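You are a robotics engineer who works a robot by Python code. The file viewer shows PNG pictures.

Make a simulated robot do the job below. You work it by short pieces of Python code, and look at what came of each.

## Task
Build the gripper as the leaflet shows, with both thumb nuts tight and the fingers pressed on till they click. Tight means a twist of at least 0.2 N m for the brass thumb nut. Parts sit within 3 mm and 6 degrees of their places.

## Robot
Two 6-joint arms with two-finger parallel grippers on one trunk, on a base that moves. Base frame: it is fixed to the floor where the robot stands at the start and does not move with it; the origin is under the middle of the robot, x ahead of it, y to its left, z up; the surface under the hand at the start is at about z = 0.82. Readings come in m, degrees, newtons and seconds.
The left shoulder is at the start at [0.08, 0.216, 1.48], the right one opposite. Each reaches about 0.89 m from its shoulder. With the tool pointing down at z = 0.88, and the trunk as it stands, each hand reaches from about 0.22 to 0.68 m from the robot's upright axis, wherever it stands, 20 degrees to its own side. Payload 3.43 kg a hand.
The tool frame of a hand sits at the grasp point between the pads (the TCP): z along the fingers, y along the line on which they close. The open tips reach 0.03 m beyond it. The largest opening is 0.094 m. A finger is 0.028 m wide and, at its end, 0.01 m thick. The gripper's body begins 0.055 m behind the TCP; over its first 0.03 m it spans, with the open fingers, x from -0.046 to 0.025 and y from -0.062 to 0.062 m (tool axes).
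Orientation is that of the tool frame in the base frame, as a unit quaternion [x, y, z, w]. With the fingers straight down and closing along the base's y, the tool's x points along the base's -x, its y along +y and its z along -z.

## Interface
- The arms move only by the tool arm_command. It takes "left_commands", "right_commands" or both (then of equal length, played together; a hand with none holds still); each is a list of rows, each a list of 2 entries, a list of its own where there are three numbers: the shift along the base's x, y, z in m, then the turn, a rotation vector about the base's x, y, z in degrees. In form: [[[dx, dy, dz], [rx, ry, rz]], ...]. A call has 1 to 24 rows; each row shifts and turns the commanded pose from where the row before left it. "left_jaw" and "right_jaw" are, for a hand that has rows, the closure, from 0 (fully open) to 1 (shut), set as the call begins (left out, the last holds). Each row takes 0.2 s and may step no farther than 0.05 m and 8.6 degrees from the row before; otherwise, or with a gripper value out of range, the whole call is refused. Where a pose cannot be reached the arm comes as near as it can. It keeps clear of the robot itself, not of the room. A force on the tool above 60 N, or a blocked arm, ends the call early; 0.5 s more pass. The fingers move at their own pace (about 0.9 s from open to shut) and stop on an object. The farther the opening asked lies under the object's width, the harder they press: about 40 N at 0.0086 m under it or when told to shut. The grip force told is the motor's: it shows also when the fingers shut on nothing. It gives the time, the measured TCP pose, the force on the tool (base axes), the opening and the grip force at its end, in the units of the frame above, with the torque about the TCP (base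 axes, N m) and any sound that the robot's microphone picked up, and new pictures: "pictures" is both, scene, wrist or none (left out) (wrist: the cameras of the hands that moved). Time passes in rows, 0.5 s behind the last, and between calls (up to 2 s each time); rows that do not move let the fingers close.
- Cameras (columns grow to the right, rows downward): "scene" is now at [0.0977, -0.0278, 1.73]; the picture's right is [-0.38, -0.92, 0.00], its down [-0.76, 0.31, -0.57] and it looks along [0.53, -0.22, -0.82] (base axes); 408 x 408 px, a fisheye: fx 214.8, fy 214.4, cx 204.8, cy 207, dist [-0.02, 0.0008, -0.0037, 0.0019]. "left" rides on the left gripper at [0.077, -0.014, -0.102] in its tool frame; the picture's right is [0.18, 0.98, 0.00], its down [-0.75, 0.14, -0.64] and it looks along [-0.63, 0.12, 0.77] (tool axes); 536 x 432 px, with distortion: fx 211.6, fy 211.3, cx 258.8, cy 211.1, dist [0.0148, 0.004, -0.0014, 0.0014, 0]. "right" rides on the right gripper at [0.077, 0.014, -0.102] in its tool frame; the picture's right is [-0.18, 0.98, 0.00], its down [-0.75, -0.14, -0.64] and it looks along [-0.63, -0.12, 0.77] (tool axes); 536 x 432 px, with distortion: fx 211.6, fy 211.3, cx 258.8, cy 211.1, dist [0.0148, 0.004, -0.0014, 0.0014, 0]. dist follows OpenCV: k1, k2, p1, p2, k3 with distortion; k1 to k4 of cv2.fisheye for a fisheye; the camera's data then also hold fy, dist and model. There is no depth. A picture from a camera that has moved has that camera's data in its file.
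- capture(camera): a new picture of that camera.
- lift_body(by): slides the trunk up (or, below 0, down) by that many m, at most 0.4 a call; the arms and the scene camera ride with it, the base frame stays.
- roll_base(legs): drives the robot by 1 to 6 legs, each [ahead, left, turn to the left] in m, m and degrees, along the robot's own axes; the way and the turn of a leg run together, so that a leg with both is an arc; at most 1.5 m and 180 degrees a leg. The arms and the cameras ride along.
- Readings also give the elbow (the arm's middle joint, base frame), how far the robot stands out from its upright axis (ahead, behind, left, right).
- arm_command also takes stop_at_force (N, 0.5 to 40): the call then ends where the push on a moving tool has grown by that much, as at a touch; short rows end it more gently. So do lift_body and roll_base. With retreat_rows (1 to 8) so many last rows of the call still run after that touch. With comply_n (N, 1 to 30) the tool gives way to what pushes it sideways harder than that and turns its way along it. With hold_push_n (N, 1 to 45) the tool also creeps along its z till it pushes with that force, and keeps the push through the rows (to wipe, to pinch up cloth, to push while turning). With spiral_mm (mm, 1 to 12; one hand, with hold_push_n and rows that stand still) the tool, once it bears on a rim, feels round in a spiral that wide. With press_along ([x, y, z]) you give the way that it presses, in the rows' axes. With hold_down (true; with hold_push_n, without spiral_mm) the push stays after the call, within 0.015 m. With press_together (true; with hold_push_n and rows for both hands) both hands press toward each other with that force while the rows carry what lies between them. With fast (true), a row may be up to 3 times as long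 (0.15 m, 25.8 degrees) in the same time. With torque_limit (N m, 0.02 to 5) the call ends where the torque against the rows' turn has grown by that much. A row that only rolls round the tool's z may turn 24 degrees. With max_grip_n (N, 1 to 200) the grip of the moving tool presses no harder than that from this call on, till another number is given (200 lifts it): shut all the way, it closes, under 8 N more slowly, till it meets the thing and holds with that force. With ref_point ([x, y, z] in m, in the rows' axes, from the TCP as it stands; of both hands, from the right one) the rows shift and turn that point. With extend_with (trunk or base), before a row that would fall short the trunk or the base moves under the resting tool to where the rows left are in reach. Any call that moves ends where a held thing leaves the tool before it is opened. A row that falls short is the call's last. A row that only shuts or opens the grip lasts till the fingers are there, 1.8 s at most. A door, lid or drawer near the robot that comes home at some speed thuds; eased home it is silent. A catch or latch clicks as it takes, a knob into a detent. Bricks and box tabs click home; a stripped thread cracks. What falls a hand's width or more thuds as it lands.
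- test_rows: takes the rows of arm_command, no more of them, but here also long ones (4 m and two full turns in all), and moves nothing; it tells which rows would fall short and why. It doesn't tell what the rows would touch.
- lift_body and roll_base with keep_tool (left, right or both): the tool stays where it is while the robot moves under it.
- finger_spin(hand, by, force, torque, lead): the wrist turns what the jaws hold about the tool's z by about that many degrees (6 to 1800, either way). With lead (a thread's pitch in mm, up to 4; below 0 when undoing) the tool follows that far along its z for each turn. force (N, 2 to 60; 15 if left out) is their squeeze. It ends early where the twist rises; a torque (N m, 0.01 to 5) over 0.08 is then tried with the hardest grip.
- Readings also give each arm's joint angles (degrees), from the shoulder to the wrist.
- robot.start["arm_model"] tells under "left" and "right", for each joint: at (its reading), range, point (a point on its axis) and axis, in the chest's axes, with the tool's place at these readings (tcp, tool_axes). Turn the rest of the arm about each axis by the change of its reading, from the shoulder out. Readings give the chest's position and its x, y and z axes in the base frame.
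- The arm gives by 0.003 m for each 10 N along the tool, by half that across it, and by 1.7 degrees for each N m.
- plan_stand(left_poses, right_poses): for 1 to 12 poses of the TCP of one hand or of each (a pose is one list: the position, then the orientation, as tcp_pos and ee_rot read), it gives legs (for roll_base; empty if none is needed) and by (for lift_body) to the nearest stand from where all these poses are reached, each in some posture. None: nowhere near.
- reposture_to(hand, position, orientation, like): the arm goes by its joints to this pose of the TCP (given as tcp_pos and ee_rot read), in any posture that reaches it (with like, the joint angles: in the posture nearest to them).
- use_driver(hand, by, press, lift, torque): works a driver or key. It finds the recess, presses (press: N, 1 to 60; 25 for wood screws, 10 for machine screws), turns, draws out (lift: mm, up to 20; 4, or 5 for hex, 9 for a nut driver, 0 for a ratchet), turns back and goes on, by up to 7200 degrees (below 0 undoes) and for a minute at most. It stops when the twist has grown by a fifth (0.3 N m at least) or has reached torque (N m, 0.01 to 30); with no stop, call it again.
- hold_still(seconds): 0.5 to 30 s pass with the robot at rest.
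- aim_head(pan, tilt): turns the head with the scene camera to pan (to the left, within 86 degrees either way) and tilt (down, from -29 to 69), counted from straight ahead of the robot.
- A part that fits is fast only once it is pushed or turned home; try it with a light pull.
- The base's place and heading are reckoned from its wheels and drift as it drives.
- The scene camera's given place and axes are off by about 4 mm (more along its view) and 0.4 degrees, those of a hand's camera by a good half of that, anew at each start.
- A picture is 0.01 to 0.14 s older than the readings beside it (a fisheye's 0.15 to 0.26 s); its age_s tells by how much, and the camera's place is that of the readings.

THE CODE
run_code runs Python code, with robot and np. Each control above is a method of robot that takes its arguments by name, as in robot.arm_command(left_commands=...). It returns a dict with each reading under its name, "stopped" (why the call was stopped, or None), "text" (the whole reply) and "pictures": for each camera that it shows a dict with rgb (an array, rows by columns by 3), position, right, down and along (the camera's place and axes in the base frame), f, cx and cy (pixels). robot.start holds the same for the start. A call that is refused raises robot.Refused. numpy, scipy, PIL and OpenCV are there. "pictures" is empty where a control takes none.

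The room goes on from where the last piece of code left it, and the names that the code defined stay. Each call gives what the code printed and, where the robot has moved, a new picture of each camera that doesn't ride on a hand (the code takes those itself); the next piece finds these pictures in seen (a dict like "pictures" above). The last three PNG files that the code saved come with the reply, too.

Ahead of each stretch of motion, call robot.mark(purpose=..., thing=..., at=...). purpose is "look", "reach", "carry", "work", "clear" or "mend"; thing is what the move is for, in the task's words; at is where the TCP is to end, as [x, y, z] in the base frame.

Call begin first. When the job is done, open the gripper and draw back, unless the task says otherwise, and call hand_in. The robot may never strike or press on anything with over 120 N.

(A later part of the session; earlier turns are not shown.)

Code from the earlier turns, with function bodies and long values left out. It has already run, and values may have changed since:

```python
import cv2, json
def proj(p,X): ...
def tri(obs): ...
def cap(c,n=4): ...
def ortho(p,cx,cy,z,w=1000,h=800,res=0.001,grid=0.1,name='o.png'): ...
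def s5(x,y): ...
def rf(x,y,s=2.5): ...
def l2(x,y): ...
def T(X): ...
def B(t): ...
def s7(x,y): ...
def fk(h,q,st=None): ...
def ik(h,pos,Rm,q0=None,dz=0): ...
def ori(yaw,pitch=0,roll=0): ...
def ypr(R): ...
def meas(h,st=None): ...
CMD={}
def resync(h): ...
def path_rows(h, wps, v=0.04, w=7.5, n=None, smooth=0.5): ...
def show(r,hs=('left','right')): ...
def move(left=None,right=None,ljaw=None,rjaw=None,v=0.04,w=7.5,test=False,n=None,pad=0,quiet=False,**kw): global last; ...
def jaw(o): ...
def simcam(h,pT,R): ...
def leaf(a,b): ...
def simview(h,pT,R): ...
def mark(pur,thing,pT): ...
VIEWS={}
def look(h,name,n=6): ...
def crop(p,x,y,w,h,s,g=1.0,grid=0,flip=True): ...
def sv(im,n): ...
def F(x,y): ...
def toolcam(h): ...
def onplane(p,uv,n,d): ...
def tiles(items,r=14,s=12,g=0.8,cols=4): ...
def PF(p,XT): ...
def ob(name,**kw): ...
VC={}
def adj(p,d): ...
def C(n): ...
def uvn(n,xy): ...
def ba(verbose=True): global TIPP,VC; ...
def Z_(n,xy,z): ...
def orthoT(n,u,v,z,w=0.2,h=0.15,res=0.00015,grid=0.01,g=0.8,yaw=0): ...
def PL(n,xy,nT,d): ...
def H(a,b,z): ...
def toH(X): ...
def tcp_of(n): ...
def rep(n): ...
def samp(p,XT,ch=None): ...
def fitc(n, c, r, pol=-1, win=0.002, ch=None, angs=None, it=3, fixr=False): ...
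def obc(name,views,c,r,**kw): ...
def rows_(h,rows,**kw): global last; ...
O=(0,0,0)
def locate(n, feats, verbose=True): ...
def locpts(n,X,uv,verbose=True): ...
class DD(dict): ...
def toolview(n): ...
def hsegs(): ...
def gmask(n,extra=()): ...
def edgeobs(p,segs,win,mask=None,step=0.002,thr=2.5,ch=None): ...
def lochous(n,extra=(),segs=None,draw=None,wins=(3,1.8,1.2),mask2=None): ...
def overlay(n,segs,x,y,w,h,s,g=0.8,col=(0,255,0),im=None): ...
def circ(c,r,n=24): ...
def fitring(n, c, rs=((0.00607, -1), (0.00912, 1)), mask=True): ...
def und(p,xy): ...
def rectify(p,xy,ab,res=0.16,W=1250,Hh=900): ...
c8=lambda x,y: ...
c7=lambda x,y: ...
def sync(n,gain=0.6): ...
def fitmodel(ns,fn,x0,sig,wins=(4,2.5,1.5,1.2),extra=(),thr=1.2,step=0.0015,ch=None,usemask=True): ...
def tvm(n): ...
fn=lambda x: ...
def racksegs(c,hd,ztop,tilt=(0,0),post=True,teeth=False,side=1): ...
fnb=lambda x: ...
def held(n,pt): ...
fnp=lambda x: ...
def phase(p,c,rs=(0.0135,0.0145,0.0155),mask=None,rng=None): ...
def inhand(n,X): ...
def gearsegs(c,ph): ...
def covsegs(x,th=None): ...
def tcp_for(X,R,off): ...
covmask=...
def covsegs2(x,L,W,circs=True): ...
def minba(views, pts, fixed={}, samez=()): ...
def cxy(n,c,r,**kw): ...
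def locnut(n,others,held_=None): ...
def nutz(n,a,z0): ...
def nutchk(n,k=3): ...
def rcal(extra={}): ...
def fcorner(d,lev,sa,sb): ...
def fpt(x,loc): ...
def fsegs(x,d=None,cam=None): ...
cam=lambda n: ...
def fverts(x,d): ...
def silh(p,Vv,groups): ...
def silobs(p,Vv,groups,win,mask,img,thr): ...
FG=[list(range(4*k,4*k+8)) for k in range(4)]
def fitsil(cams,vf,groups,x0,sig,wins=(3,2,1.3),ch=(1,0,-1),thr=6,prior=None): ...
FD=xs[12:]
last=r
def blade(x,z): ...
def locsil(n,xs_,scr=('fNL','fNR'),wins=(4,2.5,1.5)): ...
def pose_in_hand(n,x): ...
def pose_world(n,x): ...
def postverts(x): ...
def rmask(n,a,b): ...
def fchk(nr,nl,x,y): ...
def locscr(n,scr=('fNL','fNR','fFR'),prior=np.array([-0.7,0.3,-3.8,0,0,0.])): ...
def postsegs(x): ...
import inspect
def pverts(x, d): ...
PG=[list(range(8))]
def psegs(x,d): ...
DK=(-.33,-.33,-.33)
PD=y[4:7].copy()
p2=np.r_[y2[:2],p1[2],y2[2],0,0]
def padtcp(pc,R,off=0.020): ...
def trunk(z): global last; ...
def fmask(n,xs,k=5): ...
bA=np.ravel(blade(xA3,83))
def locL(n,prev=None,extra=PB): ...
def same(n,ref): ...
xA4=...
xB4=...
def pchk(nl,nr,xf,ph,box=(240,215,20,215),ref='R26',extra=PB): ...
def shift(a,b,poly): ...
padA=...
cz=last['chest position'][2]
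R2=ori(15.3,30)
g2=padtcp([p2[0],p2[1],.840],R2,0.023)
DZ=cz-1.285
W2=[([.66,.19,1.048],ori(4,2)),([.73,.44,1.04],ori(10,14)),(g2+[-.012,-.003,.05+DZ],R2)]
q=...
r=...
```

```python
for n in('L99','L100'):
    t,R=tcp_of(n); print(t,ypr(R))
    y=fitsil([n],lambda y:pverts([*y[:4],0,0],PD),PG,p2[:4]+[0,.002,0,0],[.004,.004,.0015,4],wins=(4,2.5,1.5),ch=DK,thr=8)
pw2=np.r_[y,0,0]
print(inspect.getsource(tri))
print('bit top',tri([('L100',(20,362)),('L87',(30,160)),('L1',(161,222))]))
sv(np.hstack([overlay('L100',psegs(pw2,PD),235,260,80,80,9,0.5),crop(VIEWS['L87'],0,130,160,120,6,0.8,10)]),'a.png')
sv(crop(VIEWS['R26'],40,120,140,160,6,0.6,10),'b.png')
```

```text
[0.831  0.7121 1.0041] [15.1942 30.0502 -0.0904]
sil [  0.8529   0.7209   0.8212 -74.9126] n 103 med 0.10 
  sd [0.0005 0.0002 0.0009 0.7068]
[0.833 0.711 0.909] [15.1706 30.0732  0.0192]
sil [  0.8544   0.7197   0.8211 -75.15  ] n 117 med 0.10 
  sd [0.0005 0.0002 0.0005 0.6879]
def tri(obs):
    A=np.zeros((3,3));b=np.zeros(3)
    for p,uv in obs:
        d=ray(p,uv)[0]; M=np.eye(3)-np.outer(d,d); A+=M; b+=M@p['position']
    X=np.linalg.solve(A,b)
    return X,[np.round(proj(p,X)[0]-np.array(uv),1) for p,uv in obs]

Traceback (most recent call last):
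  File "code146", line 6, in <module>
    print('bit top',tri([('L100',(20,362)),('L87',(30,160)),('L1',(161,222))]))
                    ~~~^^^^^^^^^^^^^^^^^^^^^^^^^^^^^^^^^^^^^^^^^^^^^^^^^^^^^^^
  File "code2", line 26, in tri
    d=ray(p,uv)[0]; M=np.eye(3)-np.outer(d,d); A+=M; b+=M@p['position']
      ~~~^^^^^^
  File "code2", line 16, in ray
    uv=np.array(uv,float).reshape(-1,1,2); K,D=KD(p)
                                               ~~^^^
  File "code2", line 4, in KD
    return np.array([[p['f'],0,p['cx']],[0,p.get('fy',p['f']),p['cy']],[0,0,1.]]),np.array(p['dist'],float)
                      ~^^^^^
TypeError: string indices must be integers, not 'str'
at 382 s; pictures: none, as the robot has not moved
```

```python
def tr(obs):
    X,e=tri([(C(n),F(*uv)) for n,uv in obs]); return T(X),e
print('bit top',tr([('L100',(20,362)),('L87',(30,160)),('L1',(161,222))]))
print('key',tr([('L87',(120,182)),('L1',(245,228)),('L86',(34,258))]))
print('tray corner',tr([('L100',(400,334)),('L1',(280,190)),('L86',(79,205))]))
print('cam',cam('L100'))
sv(np.hstack([overlay('L100',psegs(pw2,PD),235,260,80,80,9,0.5),crop(VIEWS['L87'],0,130,160,120,6,0.8,10)]),'a.png')
look('right','R36',4)
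sv(np.hstack([crop(VIEWS['R26'],40,120,140,160,5,0.6,10),crop(VIEWS['R36'],0,120,200,160,5,0.6,10)]),'b.png')
```

```text
bit top (array([0.7445, 0.7999, 0.845 ]), [array([ 0.7, -5.1]), array([-0.5,  1.3]), array([ 0.9, -0. ])])
key (array([0.763 , 0.6676, 0.8413]), [array([-0.6,  1.1]), array([-0.4, -0.4]), array([ 0.8, -0.9])])
tray corner (array([0.8507, 0.6297, 0.8499]), [array([ 2. , -1.9]), array([-0.8, -0.3]), array([1., 1.])])
cam [0.7236 0.6669 0.9577]
at 382 s; pictures: a.png, b.png
```

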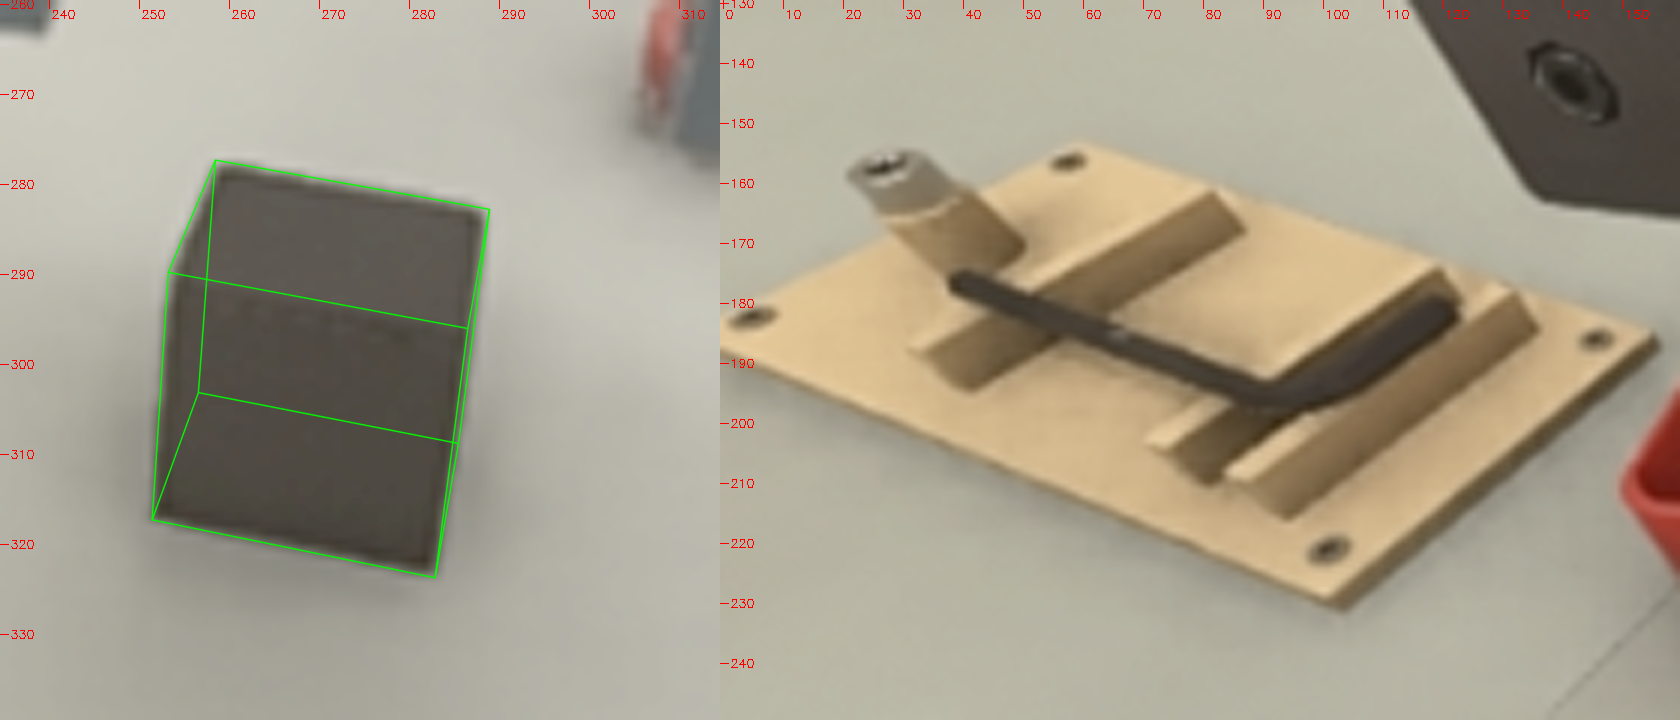

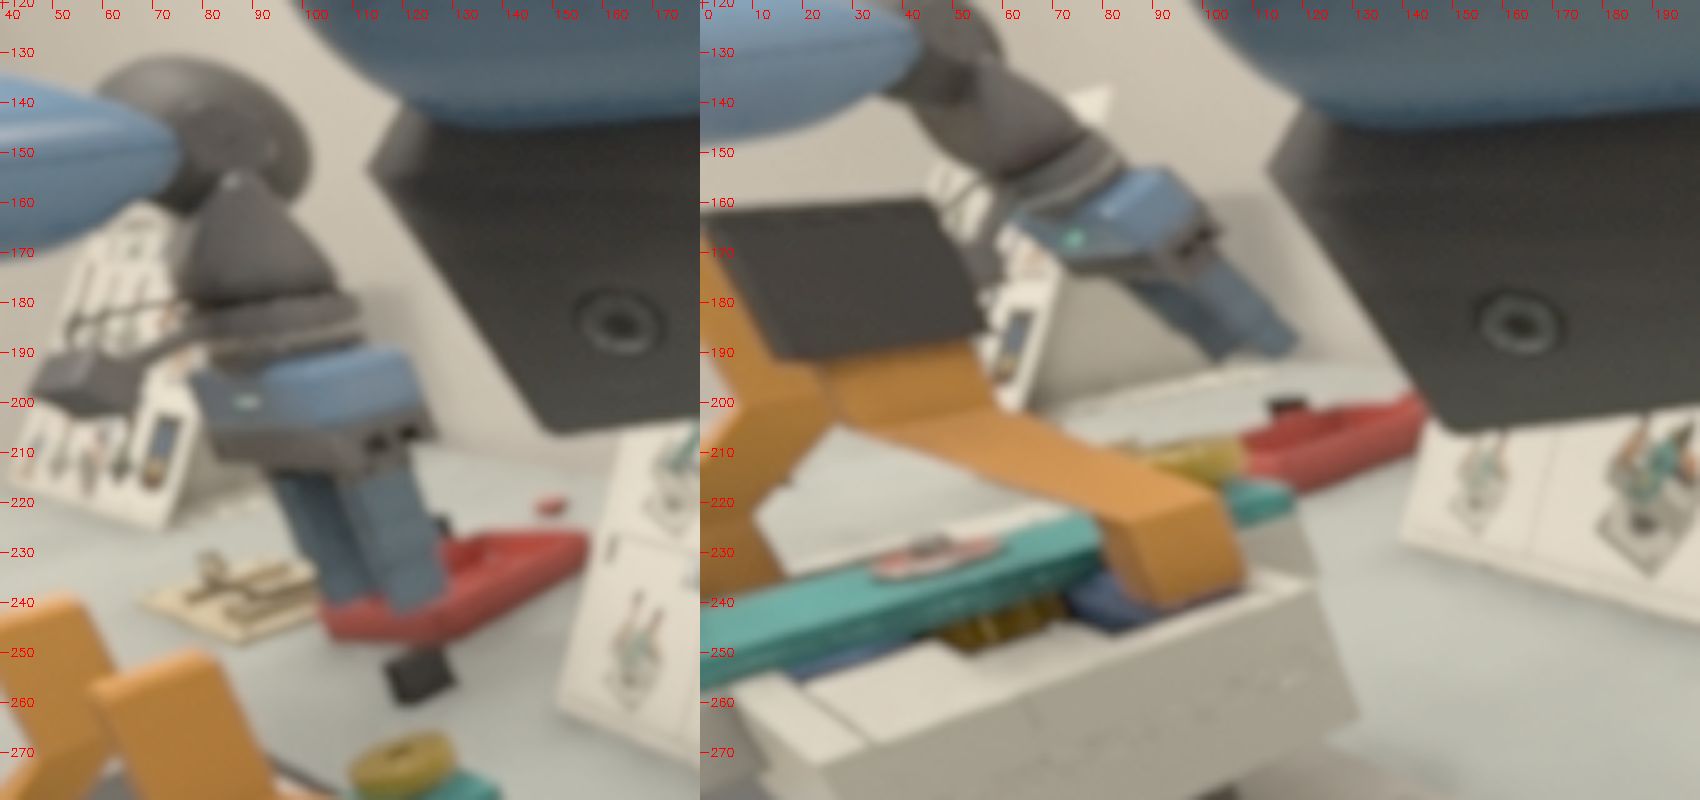

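```python
t,R=tcp_of('L100'); R2=ori(15.0,30); g2=padtcp([pw2[0],pw2[1],.8415],R2,0.023); d=g2-t; print(d)
r=move(left=[(T(CMD['left'][0])+d,ori(15.1,30))],v=0.022)
look('left','L101',4); t,R=tcp_of('L101'); print(t,ypr(R))
y=fitsil(['L101'],lambda y:pverts([*y[:4],0,0],PD),PG,pw2[:4],[.004,.004,.001,2],wins=(3,2,1.5),ch=DK,thr=8)
pw2b=np.r_[y,0,0]; ph2=pose_in_hand('L101',pw2b); print('in hand',ph2*[1e3,1e3,1e3,1,1,1], 'rel',(pw2b[:3]-t)*1e3)
sv(overlay('L101',psegs(pw2b,PD),215,200,120,100,8,0.5),'a.png')
```

```text
[ 0.0103  0.0057 -0.0476]
left T [0.8404 0.7178 0.8602] cmd [0.8408 0.7173 0.8632] ypr [15.2  29.98 -0.3 ] F [0.1 0.8 0.9] M [ 0.01 -0.03  0.04] open 0.0458 grip 0.0 q [16.1, 49.2, 0.0, 40.3, 1.7, -59.6, -3.0]
t 383.5 stopped None chest z 1.2868 {"left joints allow a turn about the tool's z of": [170.0, -170.0]}
[0.8403 0.7172 0.8598] [15.1942 30.0043 -0.096 ]
sil [  0.8532   0.7201   0.8211 -75.2208] n 137 med 0.10 
  sd [0.0004 0.0002 0.0003 0.5967]
in hand [ -7.9978  -0.5263 -40.12   -90.3594  -0.1115 -30.0042] rel [ 12.8322   2.8701 -38.7414]
at 384 s; pictures: scene, a.png
```

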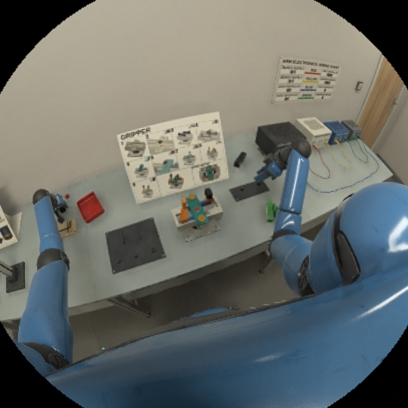

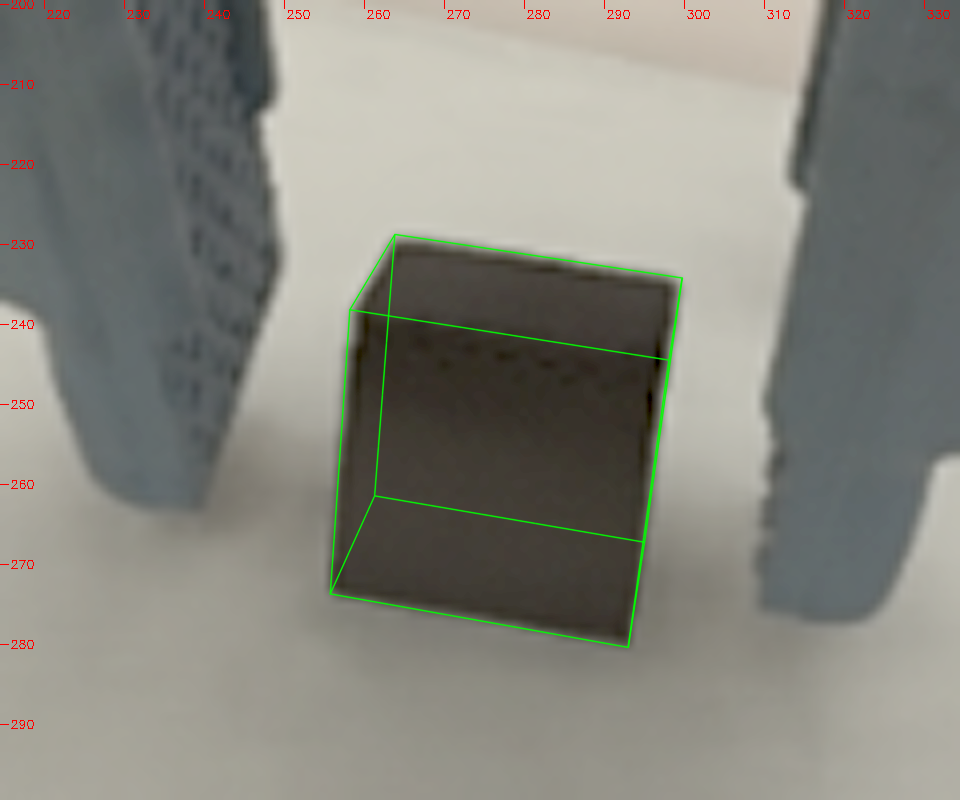

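```python
r=rows_('left',[(O,O)],left_jaw=1.0,max_grip_n=30)
look('left','L102',4)
bB=np.ravel(blade(xB4,83))
if 0.022<r['left_opening']<0.028:
    mark('carry','second rubber pad',(bB[0],bB[1]+.013,1.008))
    r=trunk(1.381)
    look('left','L103',4)
phb=ph2.copy(); phb[1]=0; phb[3]=-90; phb[4]=0
sv(np.hstack([overlay(toolview(n),psegs(phb,PD),225,205,100,90,8,0.5) for n in('L102','L103') if n in VIEWS]),'a.png')
```

```text
left T [0.8405 0.7178 0.8603] cmd [0.8408 0.7173 0.8632] ypr [15.2  29.98 -0.3 ] F [ 0.8  0.3 -0.7] M [ 0.    0.01 -0.01] open 0.0262 grip 27.3 q [16.1, 49.4, 0.0, 40.0, 1.6, -59.6, -3.0]
t 385.0 stopped None chest z 1.2868 {'left_mean force': [-0.07, -0.1, 0.09], 'right_mean force': [0.02, -0.04, 0.2], "left joints allow a turn about the tool's z of": [170.0, -170.0]}
left T [0.8405 0.717  0.9541] cmd [0.8408 0.7173 0.955 ] ypr [15.17 29.96 -0.18] F [-0.2  0.2 -0.2] M [0.02 0.01 0.  ] open 0.0262 grip 27.6 q [16.0, 49.3, 0.0, 40.2, 1.6, -59.7, -3.0]
right T [ 0.6323 -0.1493  1.0347] cmd [ 0.635  -0.15    1.0353] ypr [42.22 30.02  0.12] F [ 0.6  0.9 -0.5] M [-0.03  0.03  0.02] open 0.0258 grip 0.0 q [38.4, 27.1, 0.0, 95.4, 32.1, -112.5, -63.7]
t 386.7 stopped None chest z 1.3786 {}
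at 387 s; pictures: scene, a.png
```

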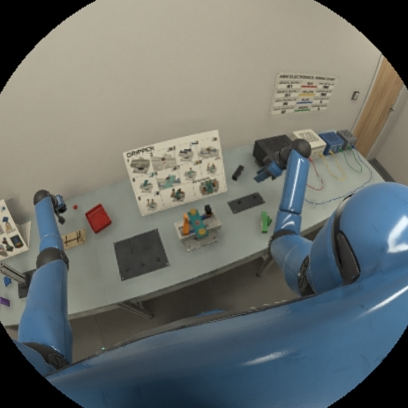

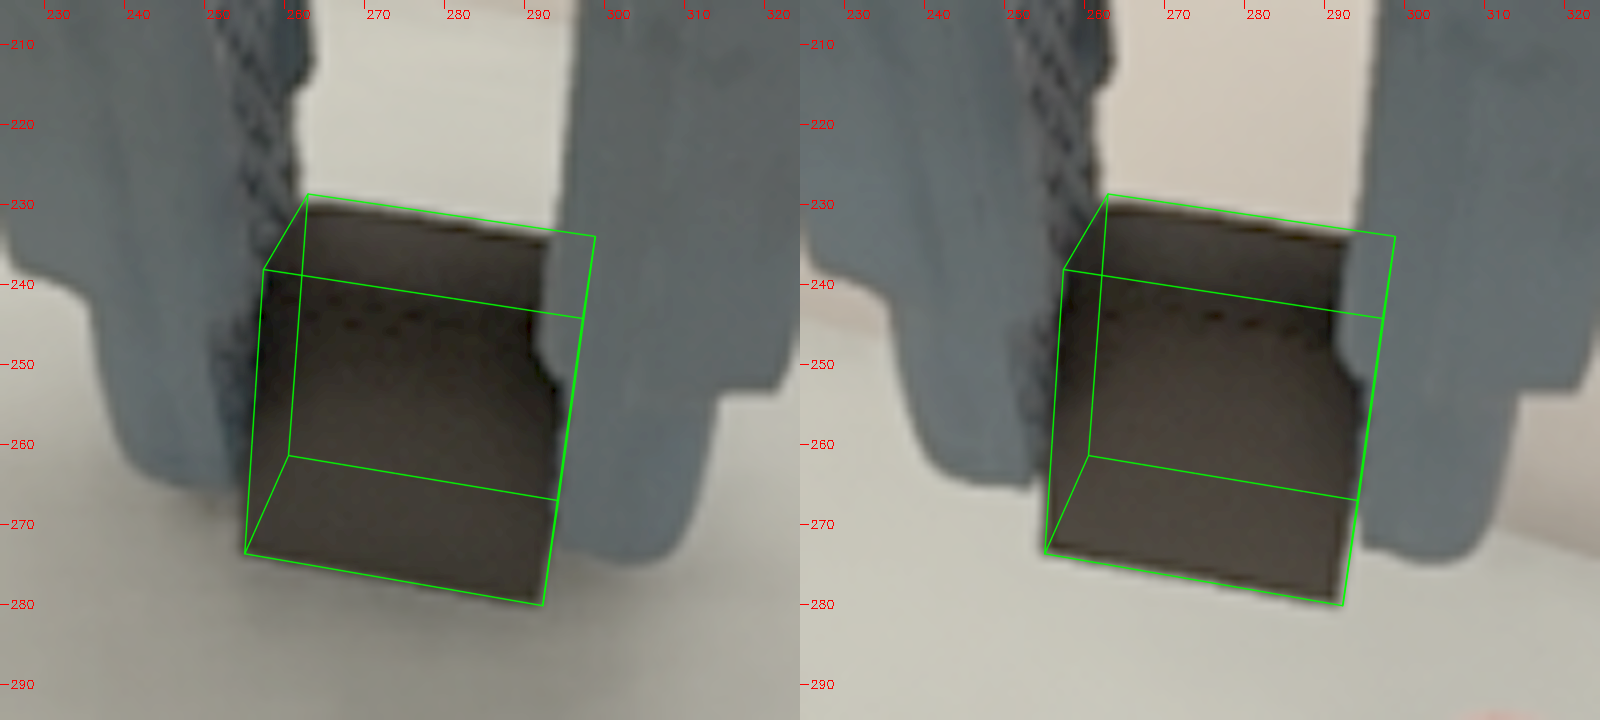

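```python
RB=ori(-88.7,30); tB=bB+[-.0003,.0131,.0387+.013]
W3=[([.75,.56,1.02],ori(-18,30)),([.615,.31,1.048],ori(-72,30)),(tB,RB)]
q=last['left_joint angles']
for p,R in W3:
    q,ok=ik('left',B(p),R,q); print(q,ok)
t=move(left=W3,test=True)
if 'every row is in reach' in t['text']:
    r=move(left=W3)
    look('left','L104',4); look('right','R37',4)
    sv(np.hstack([overlay('L104',hsegs(),130,190,280,240,4,0.7),crop(VIEWS['R37'],0,180,140,160,6,0.7)]),'a.png')
```

```text
[  8.4  29.    0.   89.3  13.6 -91.3 -24.5] True
[ -14.3   21.6    0.   107.1   27.3 -110.1  -45.6] True
[ -27.8   25.4    0.   100.5   27.9 -108.7  -49.5] True
17 rows; every row is in reach
left T [0.577  0.196  1.0441] cmd [0.5776 0.1951 1.0453] ypr [-88.5   29.69  -0.04] F [ 0.1 -0.1  0.2] M [-0.   -0.01  0.  ] open 0.0262 grip 27.9 q [-27.8, 25.1, 0.0, 100.7, 27.7, -108.8, -49.3]
t 390.6 stopped None chest z 1.3786 {"left joints allow a turn about the tool's z of": [120.0, -220.0]}
at 391 s; pictures: scene, a.png
```

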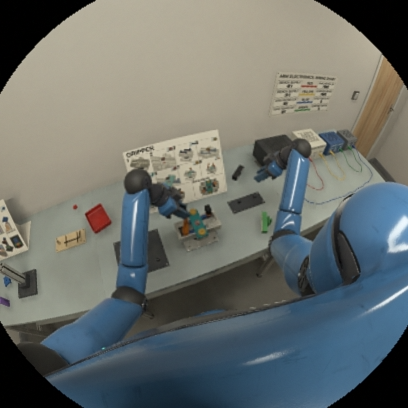

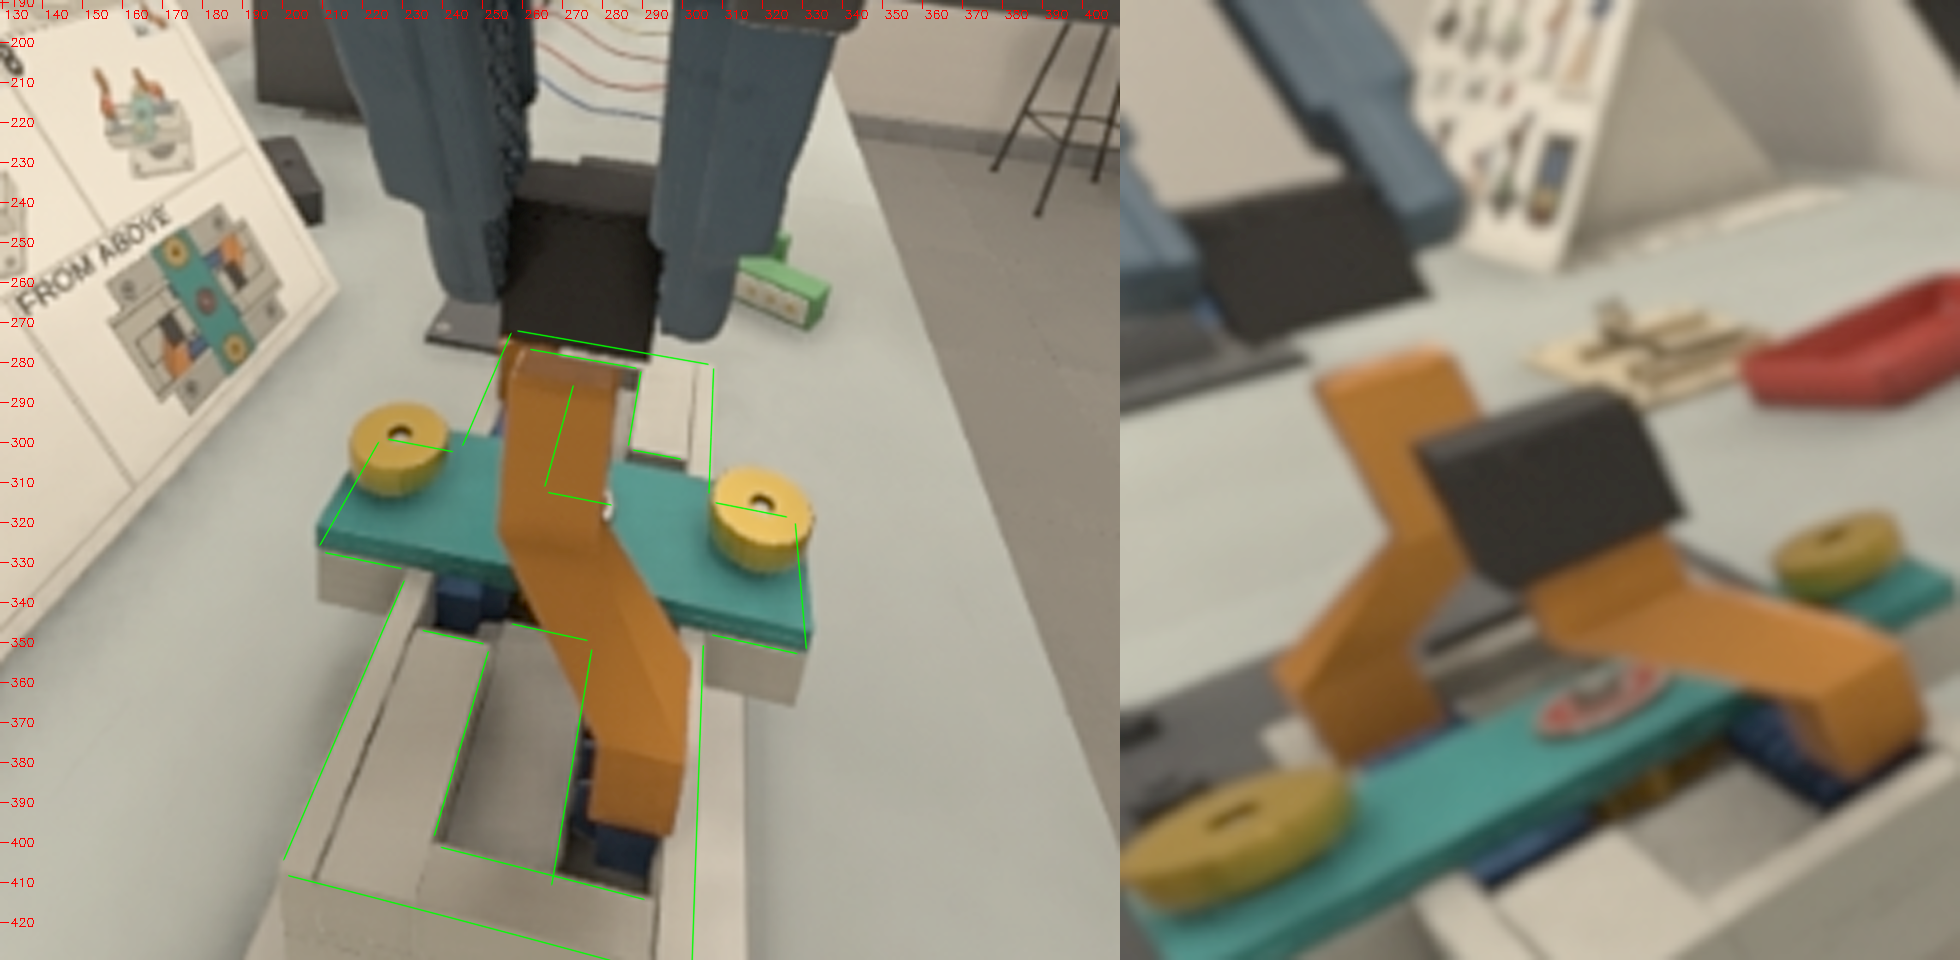

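```python
PB2=[(-.015,.019,-.015,.015,0.01,.046)]
locL('L104',None,PB2)
def pmask(n,x,k=5):
    m=np.zeros((432,536),np.uint8); cv2.fillConvexPoly(m,cv2.convexHull(proj(C(n),B(pverts(x,PD))).astype(np.int32)),1); return cv2.dilate(m,np.ones((k,k),np.uint8))
VC['R37']=np.zeros(6); lochous('R37',mask2=covmask('R37')|fmask('R37',[xA4,xB4]),wins=(3,2,1.5))
xB5=fitsil([(C('L104'),gmask('L104',PB2)|fmask('L104',[xA4],3)),'L98',(C('R37'),gmask('R37')|fmask('R37',[xA4],3)|pmask('R37',padA))],lambda x:fverts(x,FD),FG,xB4,[.002,.002,.001,1,1,1],wins=(2.5,1.5))
print(toH(xB5[:3])*1e3,xB5[3:],'blade',toH(blade(xB5,83))*1e3)
pw=pose_world('L104',phb); print('pad',toH(pw[:3])*1e3,pw[3:])
sv(np.hstack([overlay('L104',psegs(pw,PD)+fsegs(xB5,cam=cam('L104')),230,225,100,110,8,0.6),overlay('R37',psegs(pw,PD)+fsegs(xB5,cam=cam('R37')),0,200,88,88,10,0.6)]),'a.png')
```

```text
L104 edges 173 med res 0.19 vc [ 0.08 -0.43 -0.09  0.    0.04 -0.01]
L104 tcp from cam [0.5751 0.1959 1.0439] err [-2.4252  0.8243 -1.4665] ypr [-88.36  29.72  -0.05]
R37 edges 177 med res 0.31 vc [ 1.11  0.04 -0.35  0.01  0.01  0.02]
R37 tcp from cam [ 0.6319 -0.1491  1.035 ] err [-3.0886  0.9475 -0.2888] ypr [42.17 29.96  0.09]
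sil [   0.5541    0.1934    0.9099 -178.9029    0.3945    0.843 ] n 556 med 0.28 
  sd [0.0001 0.0001 0.0001 0.3283 0.1425 0.1803]
[[-23.8715  55.1269 909.9433]] [-178.9029    0.3945    0.843 ] blade [[ -0.251   43.3167 993.2887]]
pad [[  -2.768    44.1751 1005.0659]] [-178.3917   -0.0474   -0.2875]
at 391 s; pictures: a.png
```

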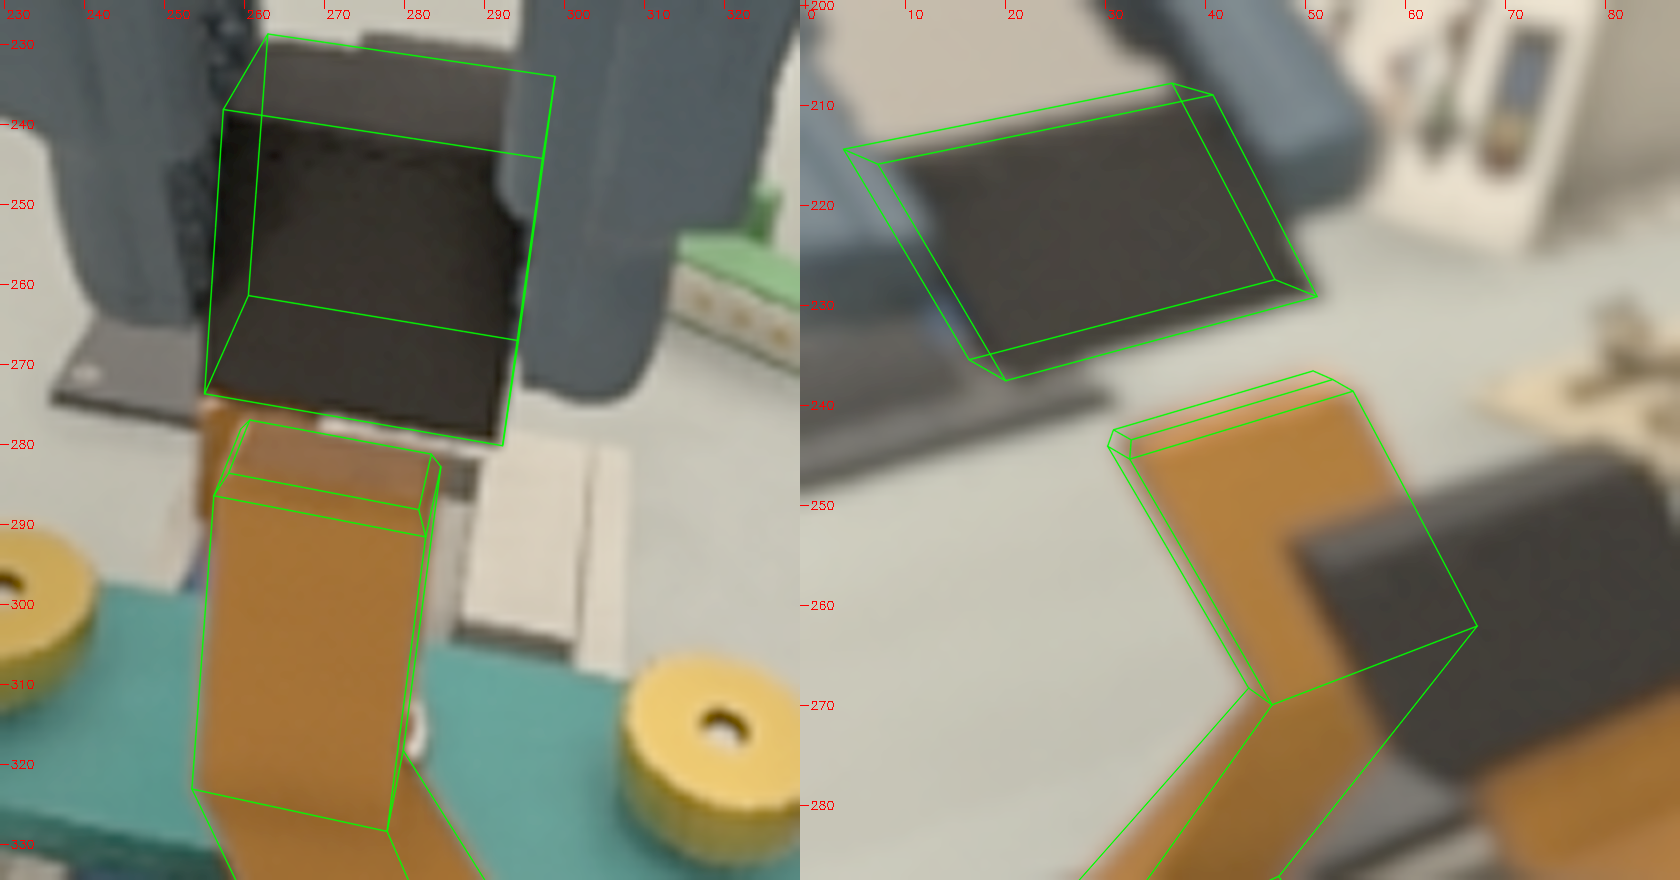

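```python
r=rows_('left',[((0.0009,-0.0003,-0.0035),O)]*2+[((0,0,-0.0015),O)])
pw=pchk('L105','R38',xB5,phb,(230,220,0,205),'R37',PB2)
```

```text
left T [0.5779 0.1949 1.0361] cmd [0.5794 0.1945 1.0368] ypr [-88.3   29.65  -0.2 ] F [0.4 0.2 0.2] M [0.01 0.01 0.  ] open 0.0262 grip 27.4 q [-27.8, 25.0, 0.0, 99.3, 27.5, -107.4, -50.0]
t 391.4 stopped None chest z 1.3786 {"left joints allow a turn about the tool's z of": [120.0, -220.0]}
L105 edges 157 med res 0.19 vc [ 0.17 -0.2   0.26 -0.    0.02 -0.01]
L105 tcp from cam [0.5779 0.1954 1.0356] err [-1.4493  0.8695 -1.2338] ypr [-88.35  29.79  -0.12]
pad [[ -0.0497  43.4936 996.8181]] [-178.4044   -0.102    -0.2107] blade [[ -0.251   43.3167 993.2887]]
at 391 s; pictures: scene, a.png
```

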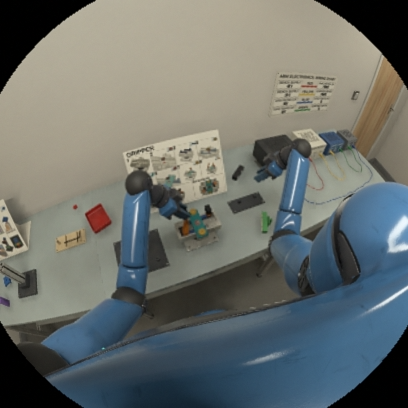

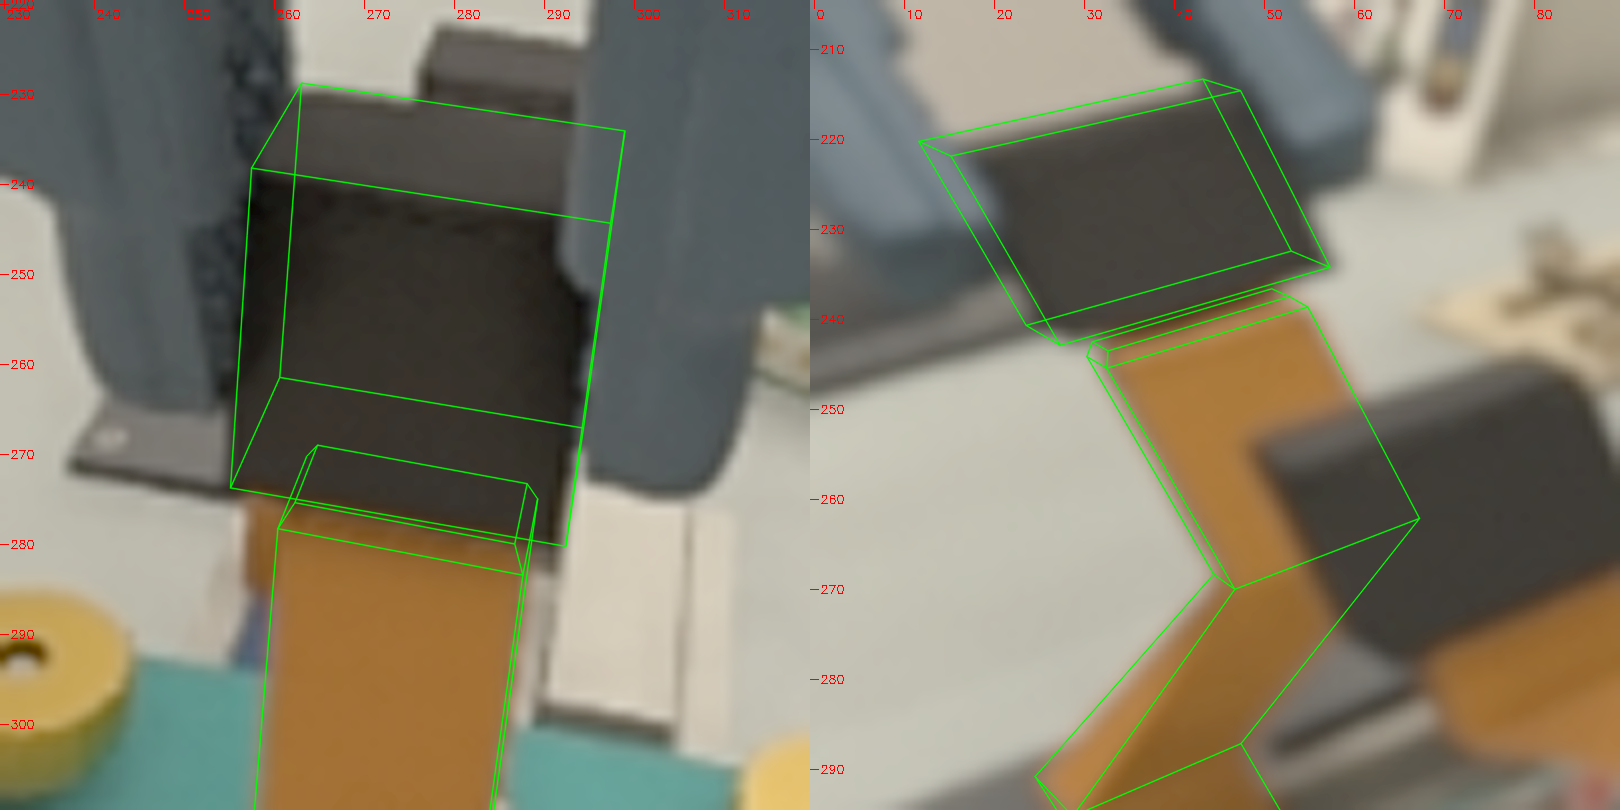

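```python
mark('work','second rubber pad',(bB[0],bB[1]+.013,1.008))
r=rows_('left',[((0,0,-0.0012),O)]*7+[((0,0,-0.002),O)]*8+[((0,0,-0.001),O)]*9,stop_at_force=6)
pw=pchk('L106','R39',xB5,phb,(230,220,0,215),'R37',PB2)
```

```text
left T [0.5797 0.1935 1.0087] cmd [0.5795 0.1941 1.0089] ypr [-88.46  30.11   0.  ] F [-0.2 -0.2  1.4] M [-0.03  0.02 -0.02] open 0.0262 grip 27.2 q [-27.7, 23.0, 0.0, 97.0, 27.2, -103.4, -52.1]
t 396.5 stopped stopped in row 23 (left hand): the force on the tool changed by as much as was asked; the commanded pose now lies on the row's line, as far along as the tool got chest z 1.3785 {"left joints allow a turn about the tool's z of": [120.0, -220.0], 'stopped in row 23 (left hand)': "the force on the tool changed by as much as was asked; the commanded pose now lies on the row's line, as far along as the tool got"}
L106 edges 141 med res 0.21 vc [ 0.46 -0.42 -0.54  0.01  0.02 -0.  ]
L106 tcp from cam [0.5781 0.195  1.009 ] err [-1.4353  0.8851  0.1611] ypr [-88.5   30.05   0.1 ]
pad [[  0.1943  42.9667 970.2883]] [-178.4495    0.0887    0.0444] blade [[ -0.251   43.3167 993.2887]]
at 396 s; pictures: scene, a.png
```

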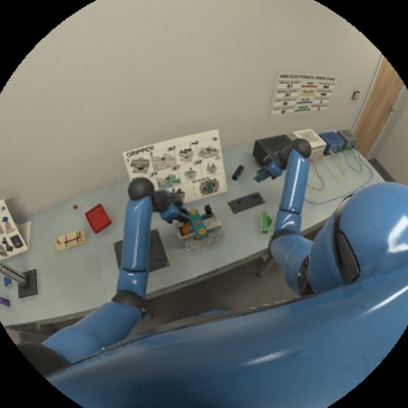

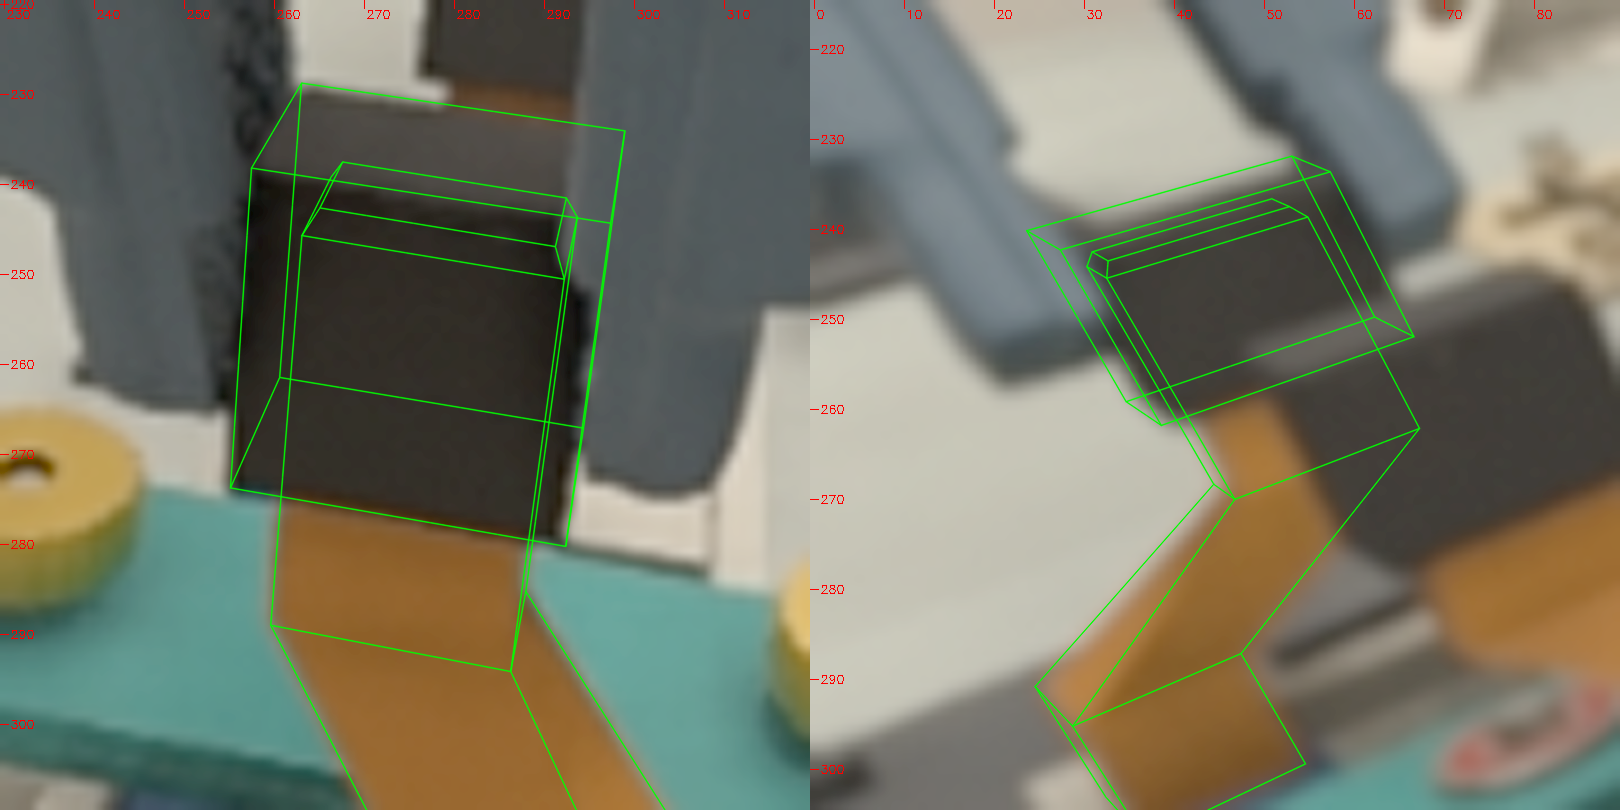

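```python
c=T(CMD['left'][0]); WC=[(c+[0,.022,.036],RB),(c+[.005,.12,.05],RB)]
t=move(left=WC,v=0.022,test=True)
if 'every row is in reach' in t['text']:
    mark('clear','second rubber pad',WC[-1][0])
    r=rows_('left',[(O,O)],left_jaw=jaw(0.05))
    r=move(left=WC,v=0.022)
    look('left','L107',6); look('right','R40',6); look('scene','S5',6)
    sv(np.hstack([crop(VIEWS['L107'],150,200,240,220,4,0.7),crop(VIEWS['R40'],0,200,176,176,5,0.7)]),'a.png')
```

```text
8 rows; left hand would fall short: row 6, 7, 8 (row 6: joint 5 at its end (1 is at the shoulder); short by 0.006 m and 0.0 degrees; the last pose is in reach with the trunk moved by 0.05 m; with extend_with the robot looks for a place from which the rows are in reach)
at 396 s; pictures: scene
```

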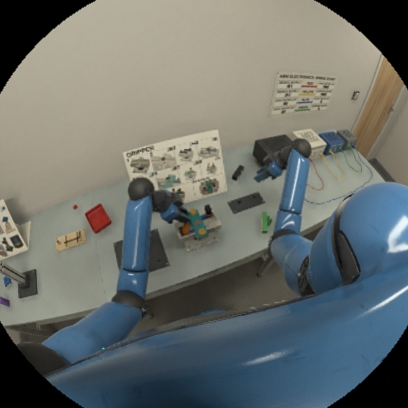

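```python
WC=[(c+[0,.022,.032],RB),(c+[.02,.125,.034],ori(-82,31))]
t=move(left=WC,v=0.022,test=True)
if 'every row is in reach' in t['text']:
    mark('clear','second rubber pad',WC[-1][0])
    r=rows_('left',[(O,O)],left_jaw=jaw(0.05))
    r=move(left=WC,v=0.022)
    look('left','L107',6); look('right','R40',6); look('scene','S5',6)
    sv(np.hstack([crop(VIEWS['L107'],170,200,240,220,4,0.7),crop(VIEWS['R40'],0,200,176,176,5,0.7)]),'a.png')
```

```text
8 rows; every row is in reach
left T [0.5798 0.1934 1.0082] cmd [0.5795 0.1941 1.0089] ypr [-88.26  30.08  -0.16] F [-0.3 -0.1 -0.3] M [-0.04 -0.01 -0.01] open 0.05 grip 0.1 q [-27.7, 23.0, 0.0, 96.9, 27.2, -103.4, -52.1]
t 397.2 stopped None chest z 1.3786 {'left_mean force': [0.11, -0.22, 0.65], 'right_mean force': [-0.19, -0.11, 0.14], "left joints allow a turn about the tool's z of": [120.0, -220.0]}
left T [0.5988 0.3172 1.0441] cmd [0.5995 0.3191 1.0429] ypr [-82.43  30.78  -0.11] F [-0.3 -1.5  0.1] M [0.02 0.01 0.05] open 0.05 grip 0.2 q [-12.3, 21.1, 0.0, 106.6, 32.2, -113.6, -55.0]
t 399.6 stopped None chest z 1.3786 {"left joints allow a turn about the tool's z of": [110.0, -220.0]}
at 400 s; pictures: scene, a.png
```

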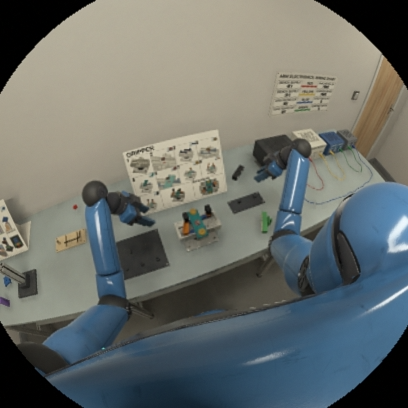

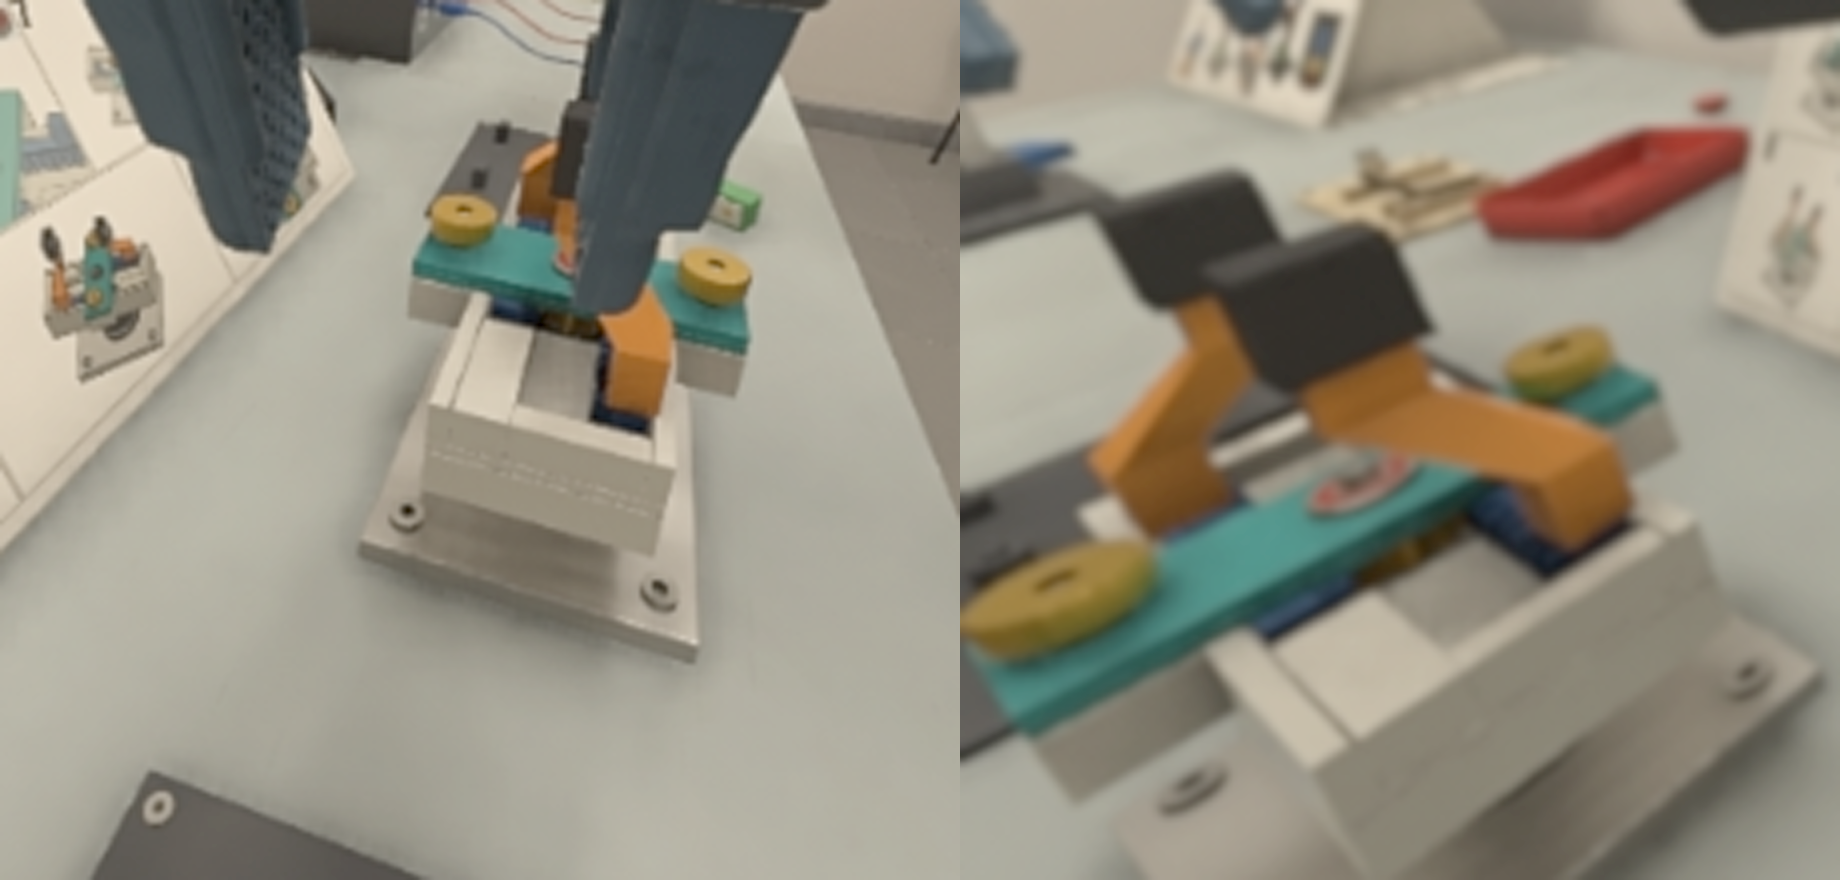

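```python
same('R40','R37'); lochous('R40',mask2=covmask('R40')|fmask('R40',[xA4,xB5]),wins=(2,1.5))
locL('L107',None,[])
pB0=np.r_[np.ravel(H(0,.043,.970)),1.5,0,0]
padB=fitsil([(C('R40'),gmask('R40')|pmask('R40',padA)),(C('L107'),gmask('L107')|pmask('L107',padA,3))],lambda x:pverts(x,PD),PG,pB0,[.002,.001,.002,2,2,2],wins=(3,2,1.5),ch=DK,thr=6)
print('padB',toH(padB[:3])*1e3,padB[3:])
sg=psegs(padA,PD)+psegs(padB,PD)+fsegs(xA4,cam=cam('R40'))+fsegs(xB5,cam=cam('R40'))
sv(np.hstack([overlay('R40',sg,0,220,150,140,6,0.7),crop(VIEWS['L104'],140,215,84,84,10,0.9)]),'a.png')
print([k for k in VIEWS if k[0]=='S'])
ims=[orthoT(p,0.72,0.35,0.822,w=1.5,h=0.7,res=0.001,grid=0) for p in (robot.start['pictures']['scene'],VIEWS['S1'] if 'S1' in VIEWS else VIEWS['S2'],VIEWS['S5'])]
sv(np.vstack(ims),'b.png')
```

```text
R40 edges 175 med res 0.32 vc [ 1.24  0.19 -0.42  0.01  0.01  0.03]
R40 tcp from cam [ 0.6318 -0.149   1.0352] err [-3.1595  1.0323 -0.1148] ypr [42.17 29.97  0.09]
L107 edges 143 med res 0.10 vc [ 0.82  0.69  0.53 -0.02  0.03  0.01]
L107 tcp from cam [0.599  0.3181 1.0424] err [-0.4698 -1.06   -0.4688] ypr [-82.41  30.86  -0.13]
sil [ 0.5785  0.1811  0.9691 -0.192  -0.0493 -0.4325] n 87 med 0.22 
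  sd [0.0003 0.0007 0.0003 1.0411 0.7729 1.5876]
padB [[  0.2183  42.2546 969.0837]] [-0.192  -0.0493 -0.4325]
['S1', 'S2', 'S3', 'S4', 'S5']
at 400 s; pictures: a.png
```

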